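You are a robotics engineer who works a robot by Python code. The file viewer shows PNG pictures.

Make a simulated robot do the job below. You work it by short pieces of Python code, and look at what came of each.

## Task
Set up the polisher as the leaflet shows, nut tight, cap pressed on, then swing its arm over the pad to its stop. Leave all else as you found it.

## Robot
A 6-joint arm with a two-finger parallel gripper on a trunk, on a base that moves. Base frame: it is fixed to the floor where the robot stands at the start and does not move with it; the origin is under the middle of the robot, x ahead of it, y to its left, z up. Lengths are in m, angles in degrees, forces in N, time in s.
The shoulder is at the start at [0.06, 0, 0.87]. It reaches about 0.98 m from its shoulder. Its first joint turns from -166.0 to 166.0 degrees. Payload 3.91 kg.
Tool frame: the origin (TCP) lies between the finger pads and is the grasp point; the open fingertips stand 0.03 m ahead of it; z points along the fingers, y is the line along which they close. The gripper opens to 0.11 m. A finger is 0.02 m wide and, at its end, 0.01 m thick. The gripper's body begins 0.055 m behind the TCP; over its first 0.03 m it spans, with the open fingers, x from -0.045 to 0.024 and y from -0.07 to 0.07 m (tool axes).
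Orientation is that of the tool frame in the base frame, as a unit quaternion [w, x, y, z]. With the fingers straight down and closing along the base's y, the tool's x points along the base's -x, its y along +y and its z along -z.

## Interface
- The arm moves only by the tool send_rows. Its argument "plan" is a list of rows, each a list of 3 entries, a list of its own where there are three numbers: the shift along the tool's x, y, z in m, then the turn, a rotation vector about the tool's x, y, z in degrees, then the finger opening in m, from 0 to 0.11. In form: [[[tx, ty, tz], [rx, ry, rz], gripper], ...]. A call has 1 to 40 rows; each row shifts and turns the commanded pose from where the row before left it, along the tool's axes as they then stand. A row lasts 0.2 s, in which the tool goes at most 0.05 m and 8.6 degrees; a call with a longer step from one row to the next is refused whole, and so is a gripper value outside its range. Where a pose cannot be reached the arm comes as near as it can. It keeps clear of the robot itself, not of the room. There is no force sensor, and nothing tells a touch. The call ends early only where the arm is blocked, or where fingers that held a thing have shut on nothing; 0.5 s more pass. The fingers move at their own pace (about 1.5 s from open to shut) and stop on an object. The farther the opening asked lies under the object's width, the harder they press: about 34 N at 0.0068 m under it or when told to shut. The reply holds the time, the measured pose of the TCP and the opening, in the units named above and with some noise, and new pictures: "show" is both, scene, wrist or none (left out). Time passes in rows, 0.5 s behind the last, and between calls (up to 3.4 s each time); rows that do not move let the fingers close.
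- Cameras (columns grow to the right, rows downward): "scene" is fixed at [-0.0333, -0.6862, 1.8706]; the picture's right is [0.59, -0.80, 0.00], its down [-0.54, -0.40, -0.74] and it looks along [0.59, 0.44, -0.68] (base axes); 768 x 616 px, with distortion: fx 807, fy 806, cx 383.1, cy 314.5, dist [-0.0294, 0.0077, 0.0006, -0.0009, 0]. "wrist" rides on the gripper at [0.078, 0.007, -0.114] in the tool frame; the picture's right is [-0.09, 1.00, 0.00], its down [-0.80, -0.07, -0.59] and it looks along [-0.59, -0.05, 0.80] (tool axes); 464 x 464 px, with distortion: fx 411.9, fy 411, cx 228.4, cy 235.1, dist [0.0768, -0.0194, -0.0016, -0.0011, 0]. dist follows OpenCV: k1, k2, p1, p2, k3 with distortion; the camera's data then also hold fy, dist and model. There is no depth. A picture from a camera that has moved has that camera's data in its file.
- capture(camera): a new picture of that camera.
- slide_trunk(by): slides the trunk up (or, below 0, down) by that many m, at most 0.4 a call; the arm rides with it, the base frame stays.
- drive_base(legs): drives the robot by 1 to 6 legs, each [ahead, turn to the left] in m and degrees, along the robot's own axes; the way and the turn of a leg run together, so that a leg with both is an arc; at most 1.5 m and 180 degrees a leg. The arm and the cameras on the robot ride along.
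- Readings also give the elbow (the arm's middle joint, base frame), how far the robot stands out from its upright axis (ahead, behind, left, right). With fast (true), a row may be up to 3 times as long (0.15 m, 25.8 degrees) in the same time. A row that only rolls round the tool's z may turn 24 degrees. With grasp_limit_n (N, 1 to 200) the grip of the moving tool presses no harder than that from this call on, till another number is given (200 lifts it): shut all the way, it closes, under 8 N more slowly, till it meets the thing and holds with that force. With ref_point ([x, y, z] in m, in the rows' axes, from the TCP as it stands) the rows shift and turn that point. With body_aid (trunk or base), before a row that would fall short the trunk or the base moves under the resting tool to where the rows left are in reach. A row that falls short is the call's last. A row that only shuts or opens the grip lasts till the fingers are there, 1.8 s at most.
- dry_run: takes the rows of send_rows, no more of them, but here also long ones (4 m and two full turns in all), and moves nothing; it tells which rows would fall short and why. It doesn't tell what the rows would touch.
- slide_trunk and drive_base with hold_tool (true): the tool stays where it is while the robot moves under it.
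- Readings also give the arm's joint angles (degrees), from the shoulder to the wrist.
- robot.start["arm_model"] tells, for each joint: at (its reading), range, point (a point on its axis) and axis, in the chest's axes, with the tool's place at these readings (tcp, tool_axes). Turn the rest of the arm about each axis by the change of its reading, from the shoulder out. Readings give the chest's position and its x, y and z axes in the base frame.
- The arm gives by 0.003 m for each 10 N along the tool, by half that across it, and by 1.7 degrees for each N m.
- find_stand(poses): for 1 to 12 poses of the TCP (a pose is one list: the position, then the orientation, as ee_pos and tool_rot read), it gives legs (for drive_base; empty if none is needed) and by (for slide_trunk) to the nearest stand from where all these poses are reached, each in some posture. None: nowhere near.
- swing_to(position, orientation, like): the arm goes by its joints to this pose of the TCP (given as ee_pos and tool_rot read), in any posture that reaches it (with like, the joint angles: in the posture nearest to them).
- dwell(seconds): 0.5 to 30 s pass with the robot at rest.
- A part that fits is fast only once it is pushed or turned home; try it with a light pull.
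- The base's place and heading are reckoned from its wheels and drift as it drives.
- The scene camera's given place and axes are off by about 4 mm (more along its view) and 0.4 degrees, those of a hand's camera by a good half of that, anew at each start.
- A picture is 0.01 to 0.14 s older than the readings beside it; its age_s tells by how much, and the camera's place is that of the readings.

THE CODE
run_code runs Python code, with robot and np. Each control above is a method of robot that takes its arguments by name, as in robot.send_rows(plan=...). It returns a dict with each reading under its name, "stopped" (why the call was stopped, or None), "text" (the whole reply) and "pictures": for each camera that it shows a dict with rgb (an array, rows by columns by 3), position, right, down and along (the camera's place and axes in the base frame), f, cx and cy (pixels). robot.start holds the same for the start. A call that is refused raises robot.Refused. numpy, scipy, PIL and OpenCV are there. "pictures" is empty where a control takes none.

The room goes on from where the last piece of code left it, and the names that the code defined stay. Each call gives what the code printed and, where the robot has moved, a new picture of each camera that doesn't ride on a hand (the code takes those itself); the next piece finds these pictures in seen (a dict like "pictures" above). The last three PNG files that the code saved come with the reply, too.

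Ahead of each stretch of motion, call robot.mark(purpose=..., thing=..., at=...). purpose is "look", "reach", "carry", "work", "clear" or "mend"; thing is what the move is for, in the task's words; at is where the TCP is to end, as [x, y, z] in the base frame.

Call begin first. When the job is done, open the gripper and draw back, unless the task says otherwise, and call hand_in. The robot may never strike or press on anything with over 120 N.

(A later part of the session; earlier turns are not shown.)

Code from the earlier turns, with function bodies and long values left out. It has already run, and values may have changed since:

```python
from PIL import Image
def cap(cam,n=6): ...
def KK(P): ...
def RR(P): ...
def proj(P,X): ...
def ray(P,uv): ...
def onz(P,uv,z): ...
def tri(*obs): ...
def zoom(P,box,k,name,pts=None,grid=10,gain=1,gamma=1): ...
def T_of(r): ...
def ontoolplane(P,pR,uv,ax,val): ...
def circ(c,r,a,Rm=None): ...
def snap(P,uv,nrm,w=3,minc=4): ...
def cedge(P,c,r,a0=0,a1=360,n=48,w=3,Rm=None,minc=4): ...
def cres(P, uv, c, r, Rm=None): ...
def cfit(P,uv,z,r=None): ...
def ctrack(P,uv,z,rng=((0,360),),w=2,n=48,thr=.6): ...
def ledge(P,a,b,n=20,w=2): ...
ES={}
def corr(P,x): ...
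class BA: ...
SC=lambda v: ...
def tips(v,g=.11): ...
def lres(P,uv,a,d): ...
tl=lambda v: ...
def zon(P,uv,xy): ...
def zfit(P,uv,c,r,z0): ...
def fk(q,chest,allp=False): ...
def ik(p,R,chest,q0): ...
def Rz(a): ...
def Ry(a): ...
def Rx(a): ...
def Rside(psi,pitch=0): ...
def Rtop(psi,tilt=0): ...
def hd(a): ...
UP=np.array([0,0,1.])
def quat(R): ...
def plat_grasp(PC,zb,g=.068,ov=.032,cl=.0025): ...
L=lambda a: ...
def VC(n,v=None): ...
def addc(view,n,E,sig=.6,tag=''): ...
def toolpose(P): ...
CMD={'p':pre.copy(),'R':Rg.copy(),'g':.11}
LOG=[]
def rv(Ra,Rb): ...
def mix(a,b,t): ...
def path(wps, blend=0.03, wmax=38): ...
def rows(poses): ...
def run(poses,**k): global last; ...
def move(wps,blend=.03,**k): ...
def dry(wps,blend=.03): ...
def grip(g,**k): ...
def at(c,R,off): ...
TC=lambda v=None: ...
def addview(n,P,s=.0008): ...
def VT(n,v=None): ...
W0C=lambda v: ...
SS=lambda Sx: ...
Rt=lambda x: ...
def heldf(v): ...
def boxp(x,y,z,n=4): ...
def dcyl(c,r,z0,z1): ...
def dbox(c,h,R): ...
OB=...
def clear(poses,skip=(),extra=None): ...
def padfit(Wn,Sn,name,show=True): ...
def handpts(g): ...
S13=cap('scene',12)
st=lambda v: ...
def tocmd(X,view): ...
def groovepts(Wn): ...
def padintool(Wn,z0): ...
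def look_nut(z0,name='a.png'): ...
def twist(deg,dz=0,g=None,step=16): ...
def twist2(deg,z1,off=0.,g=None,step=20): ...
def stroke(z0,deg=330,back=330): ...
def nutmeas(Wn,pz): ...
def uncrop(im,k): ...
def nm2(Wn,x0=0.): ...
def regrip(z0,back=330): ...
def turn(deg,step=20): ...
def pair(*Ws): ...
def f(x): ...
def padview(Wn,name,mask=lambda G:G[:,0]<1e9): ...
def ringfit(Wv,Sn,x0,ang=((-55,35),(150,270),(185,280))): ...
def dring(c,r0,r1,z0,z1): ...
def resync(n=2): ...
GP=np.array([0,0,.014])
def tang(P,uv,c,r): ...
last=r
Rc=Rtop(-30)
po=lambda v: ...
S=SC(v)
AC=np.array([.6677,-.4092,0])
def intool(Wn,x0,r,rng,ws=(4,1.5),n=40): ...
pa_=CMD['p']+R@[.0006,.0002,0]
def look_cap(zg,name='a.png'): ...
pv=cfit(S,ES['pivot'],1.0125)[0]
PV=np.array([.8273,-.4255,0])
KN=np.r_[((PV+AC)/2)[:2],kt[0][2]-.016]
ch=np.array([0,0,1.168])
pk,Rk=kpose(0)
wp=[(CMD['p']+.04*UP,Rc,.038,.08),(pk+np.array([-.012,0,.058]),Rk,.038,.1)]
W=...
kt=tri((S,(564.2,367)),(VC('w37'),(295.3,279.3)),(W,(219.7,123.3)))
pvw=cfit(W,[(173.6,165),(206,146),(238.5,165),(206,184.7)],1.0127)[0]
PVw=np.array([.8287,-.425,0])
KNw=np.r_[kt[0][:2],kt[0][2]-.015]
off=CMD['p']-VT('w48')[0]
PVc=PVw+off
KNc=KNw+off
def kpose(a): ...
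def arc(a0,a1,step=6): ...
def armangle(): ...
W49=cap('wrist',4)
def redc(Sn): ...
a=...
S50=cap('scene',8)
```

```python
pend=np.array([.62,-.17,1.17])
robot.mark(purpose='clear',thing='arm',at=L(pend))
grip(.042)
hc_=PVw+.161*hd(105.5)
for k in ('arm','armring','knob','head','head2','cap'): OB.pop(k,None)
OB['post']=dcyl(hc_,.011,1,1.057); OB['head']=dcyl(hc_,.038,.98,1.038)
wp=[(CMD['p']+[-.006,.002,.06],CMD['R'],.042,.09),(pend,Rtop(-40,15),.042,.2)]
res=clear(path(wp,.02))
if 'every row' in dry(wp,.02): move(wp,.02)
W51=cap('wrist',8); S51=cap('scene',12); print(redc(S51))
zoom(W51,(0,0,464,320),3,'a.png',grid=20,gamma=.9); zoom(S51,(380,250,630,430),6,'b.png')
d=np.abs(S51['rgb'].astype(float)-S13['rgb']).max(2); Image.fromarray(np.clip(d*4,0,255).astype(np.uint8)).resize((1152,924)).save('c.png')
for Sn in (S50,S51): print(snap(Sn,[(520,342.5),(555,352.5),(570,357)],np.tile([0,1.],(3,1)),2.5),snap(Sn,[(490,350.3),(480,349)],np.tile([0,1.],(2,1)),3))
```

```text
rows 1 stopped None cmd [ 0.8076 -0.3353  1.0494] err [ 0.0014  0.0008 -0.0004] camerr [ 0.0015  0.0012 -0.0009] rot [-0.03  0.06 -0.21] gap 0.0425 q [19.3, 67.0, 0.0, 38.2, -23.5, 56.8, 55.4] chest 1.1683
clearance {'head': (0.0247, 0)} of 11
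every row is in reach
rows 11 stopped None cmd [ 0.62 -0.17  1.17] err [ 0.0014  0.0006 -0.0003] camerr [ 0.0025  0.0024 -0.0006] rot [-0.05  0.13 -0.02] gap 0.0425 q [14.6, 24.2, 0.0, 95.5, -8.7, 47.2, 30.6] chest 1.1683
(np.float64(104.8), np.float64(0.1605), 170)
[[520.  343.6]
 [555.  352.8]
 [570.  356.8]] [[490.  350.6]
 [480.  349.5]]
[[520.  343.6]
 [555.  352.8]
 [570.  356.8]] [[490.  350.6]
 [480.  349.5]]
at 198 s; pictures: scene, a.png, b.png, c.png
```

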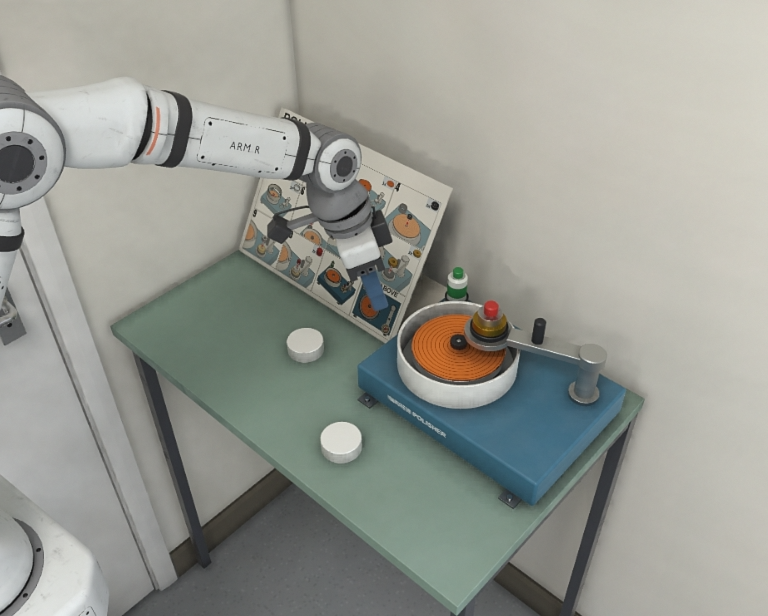

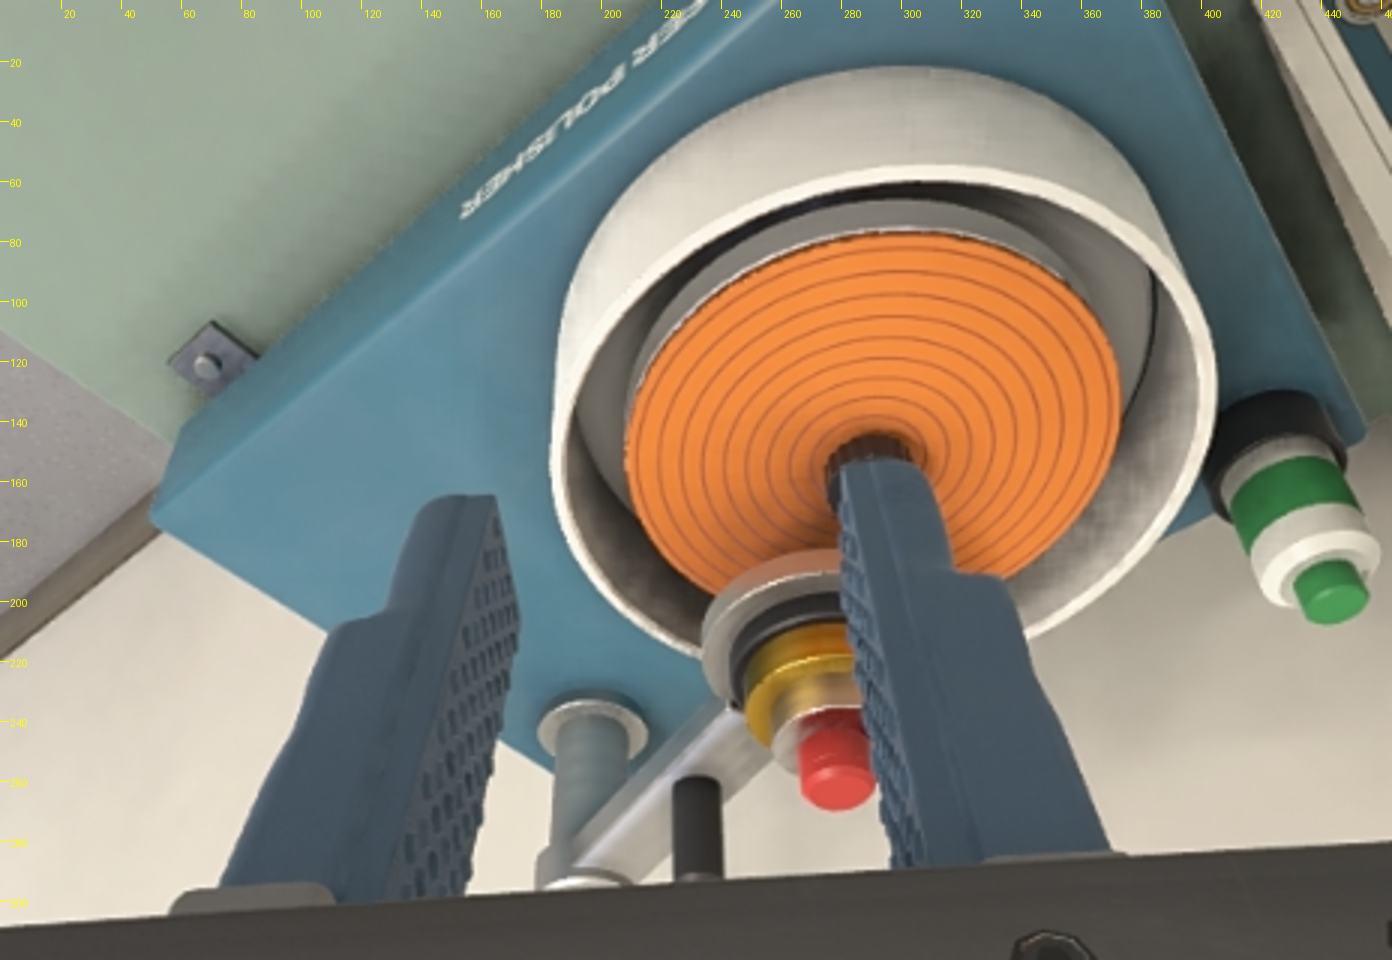

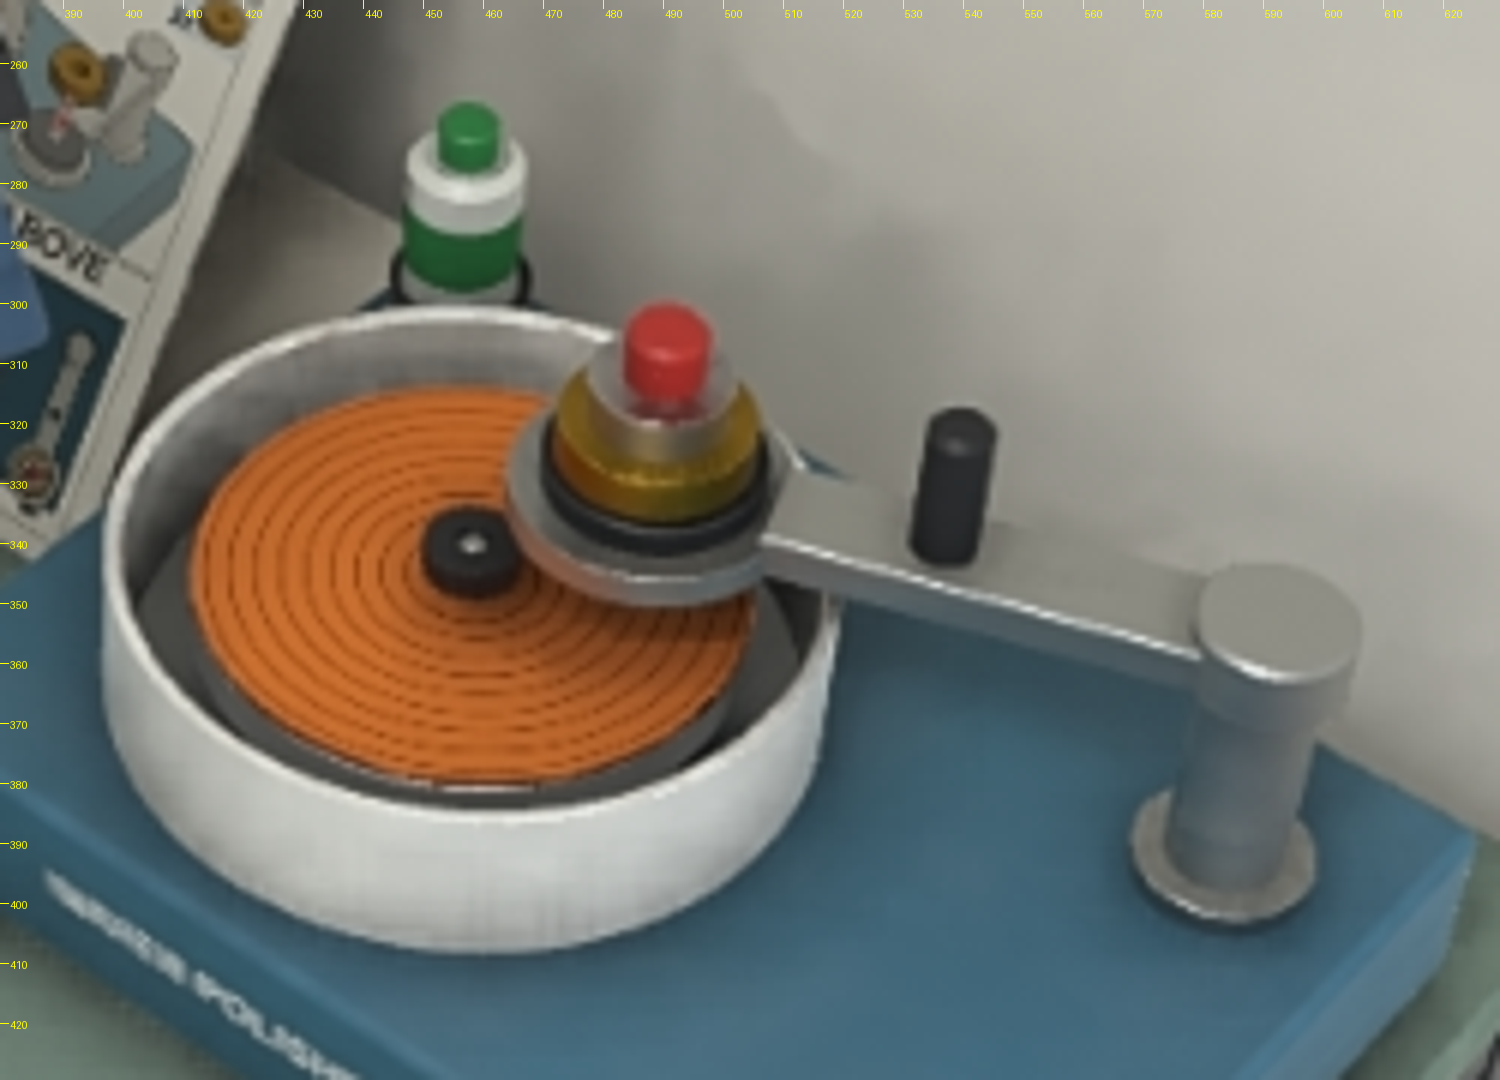

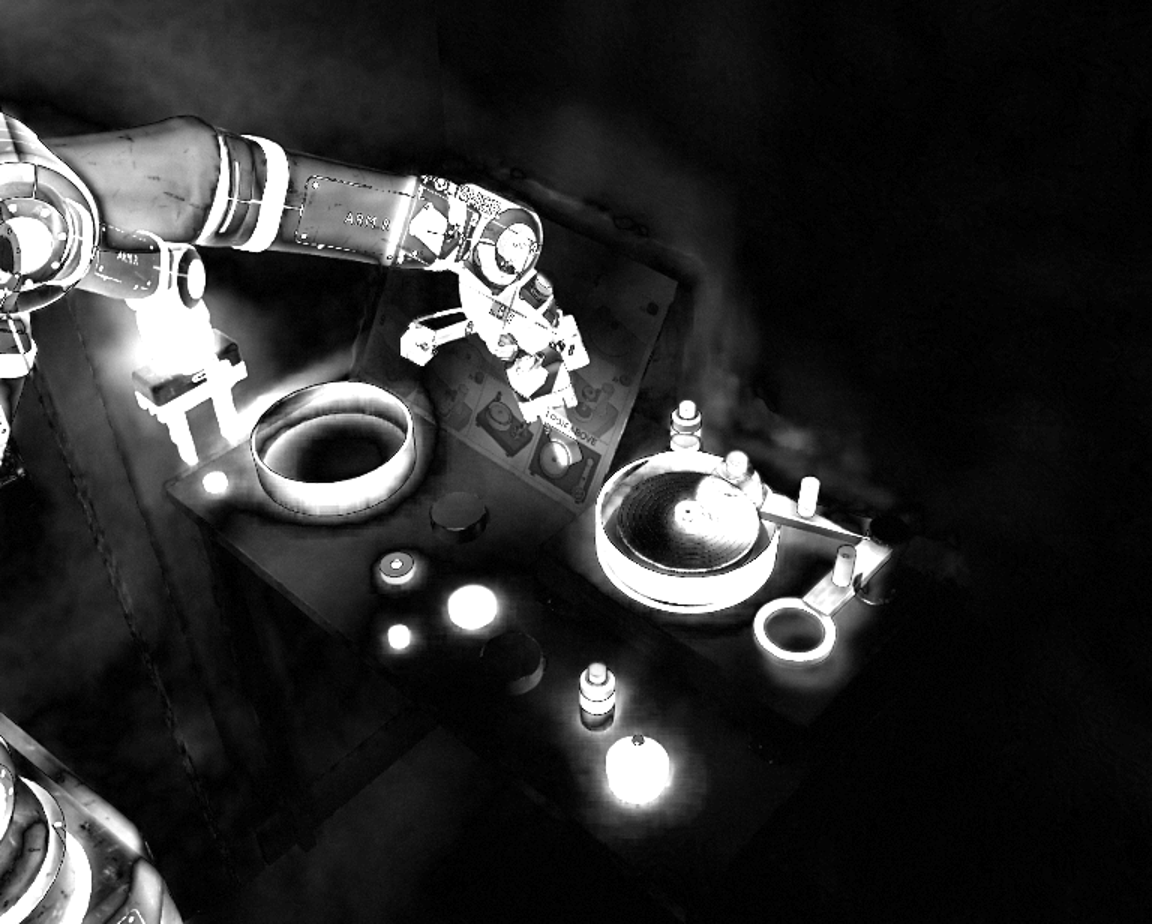

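Request:
hand_in()

```text
Handed in.
```

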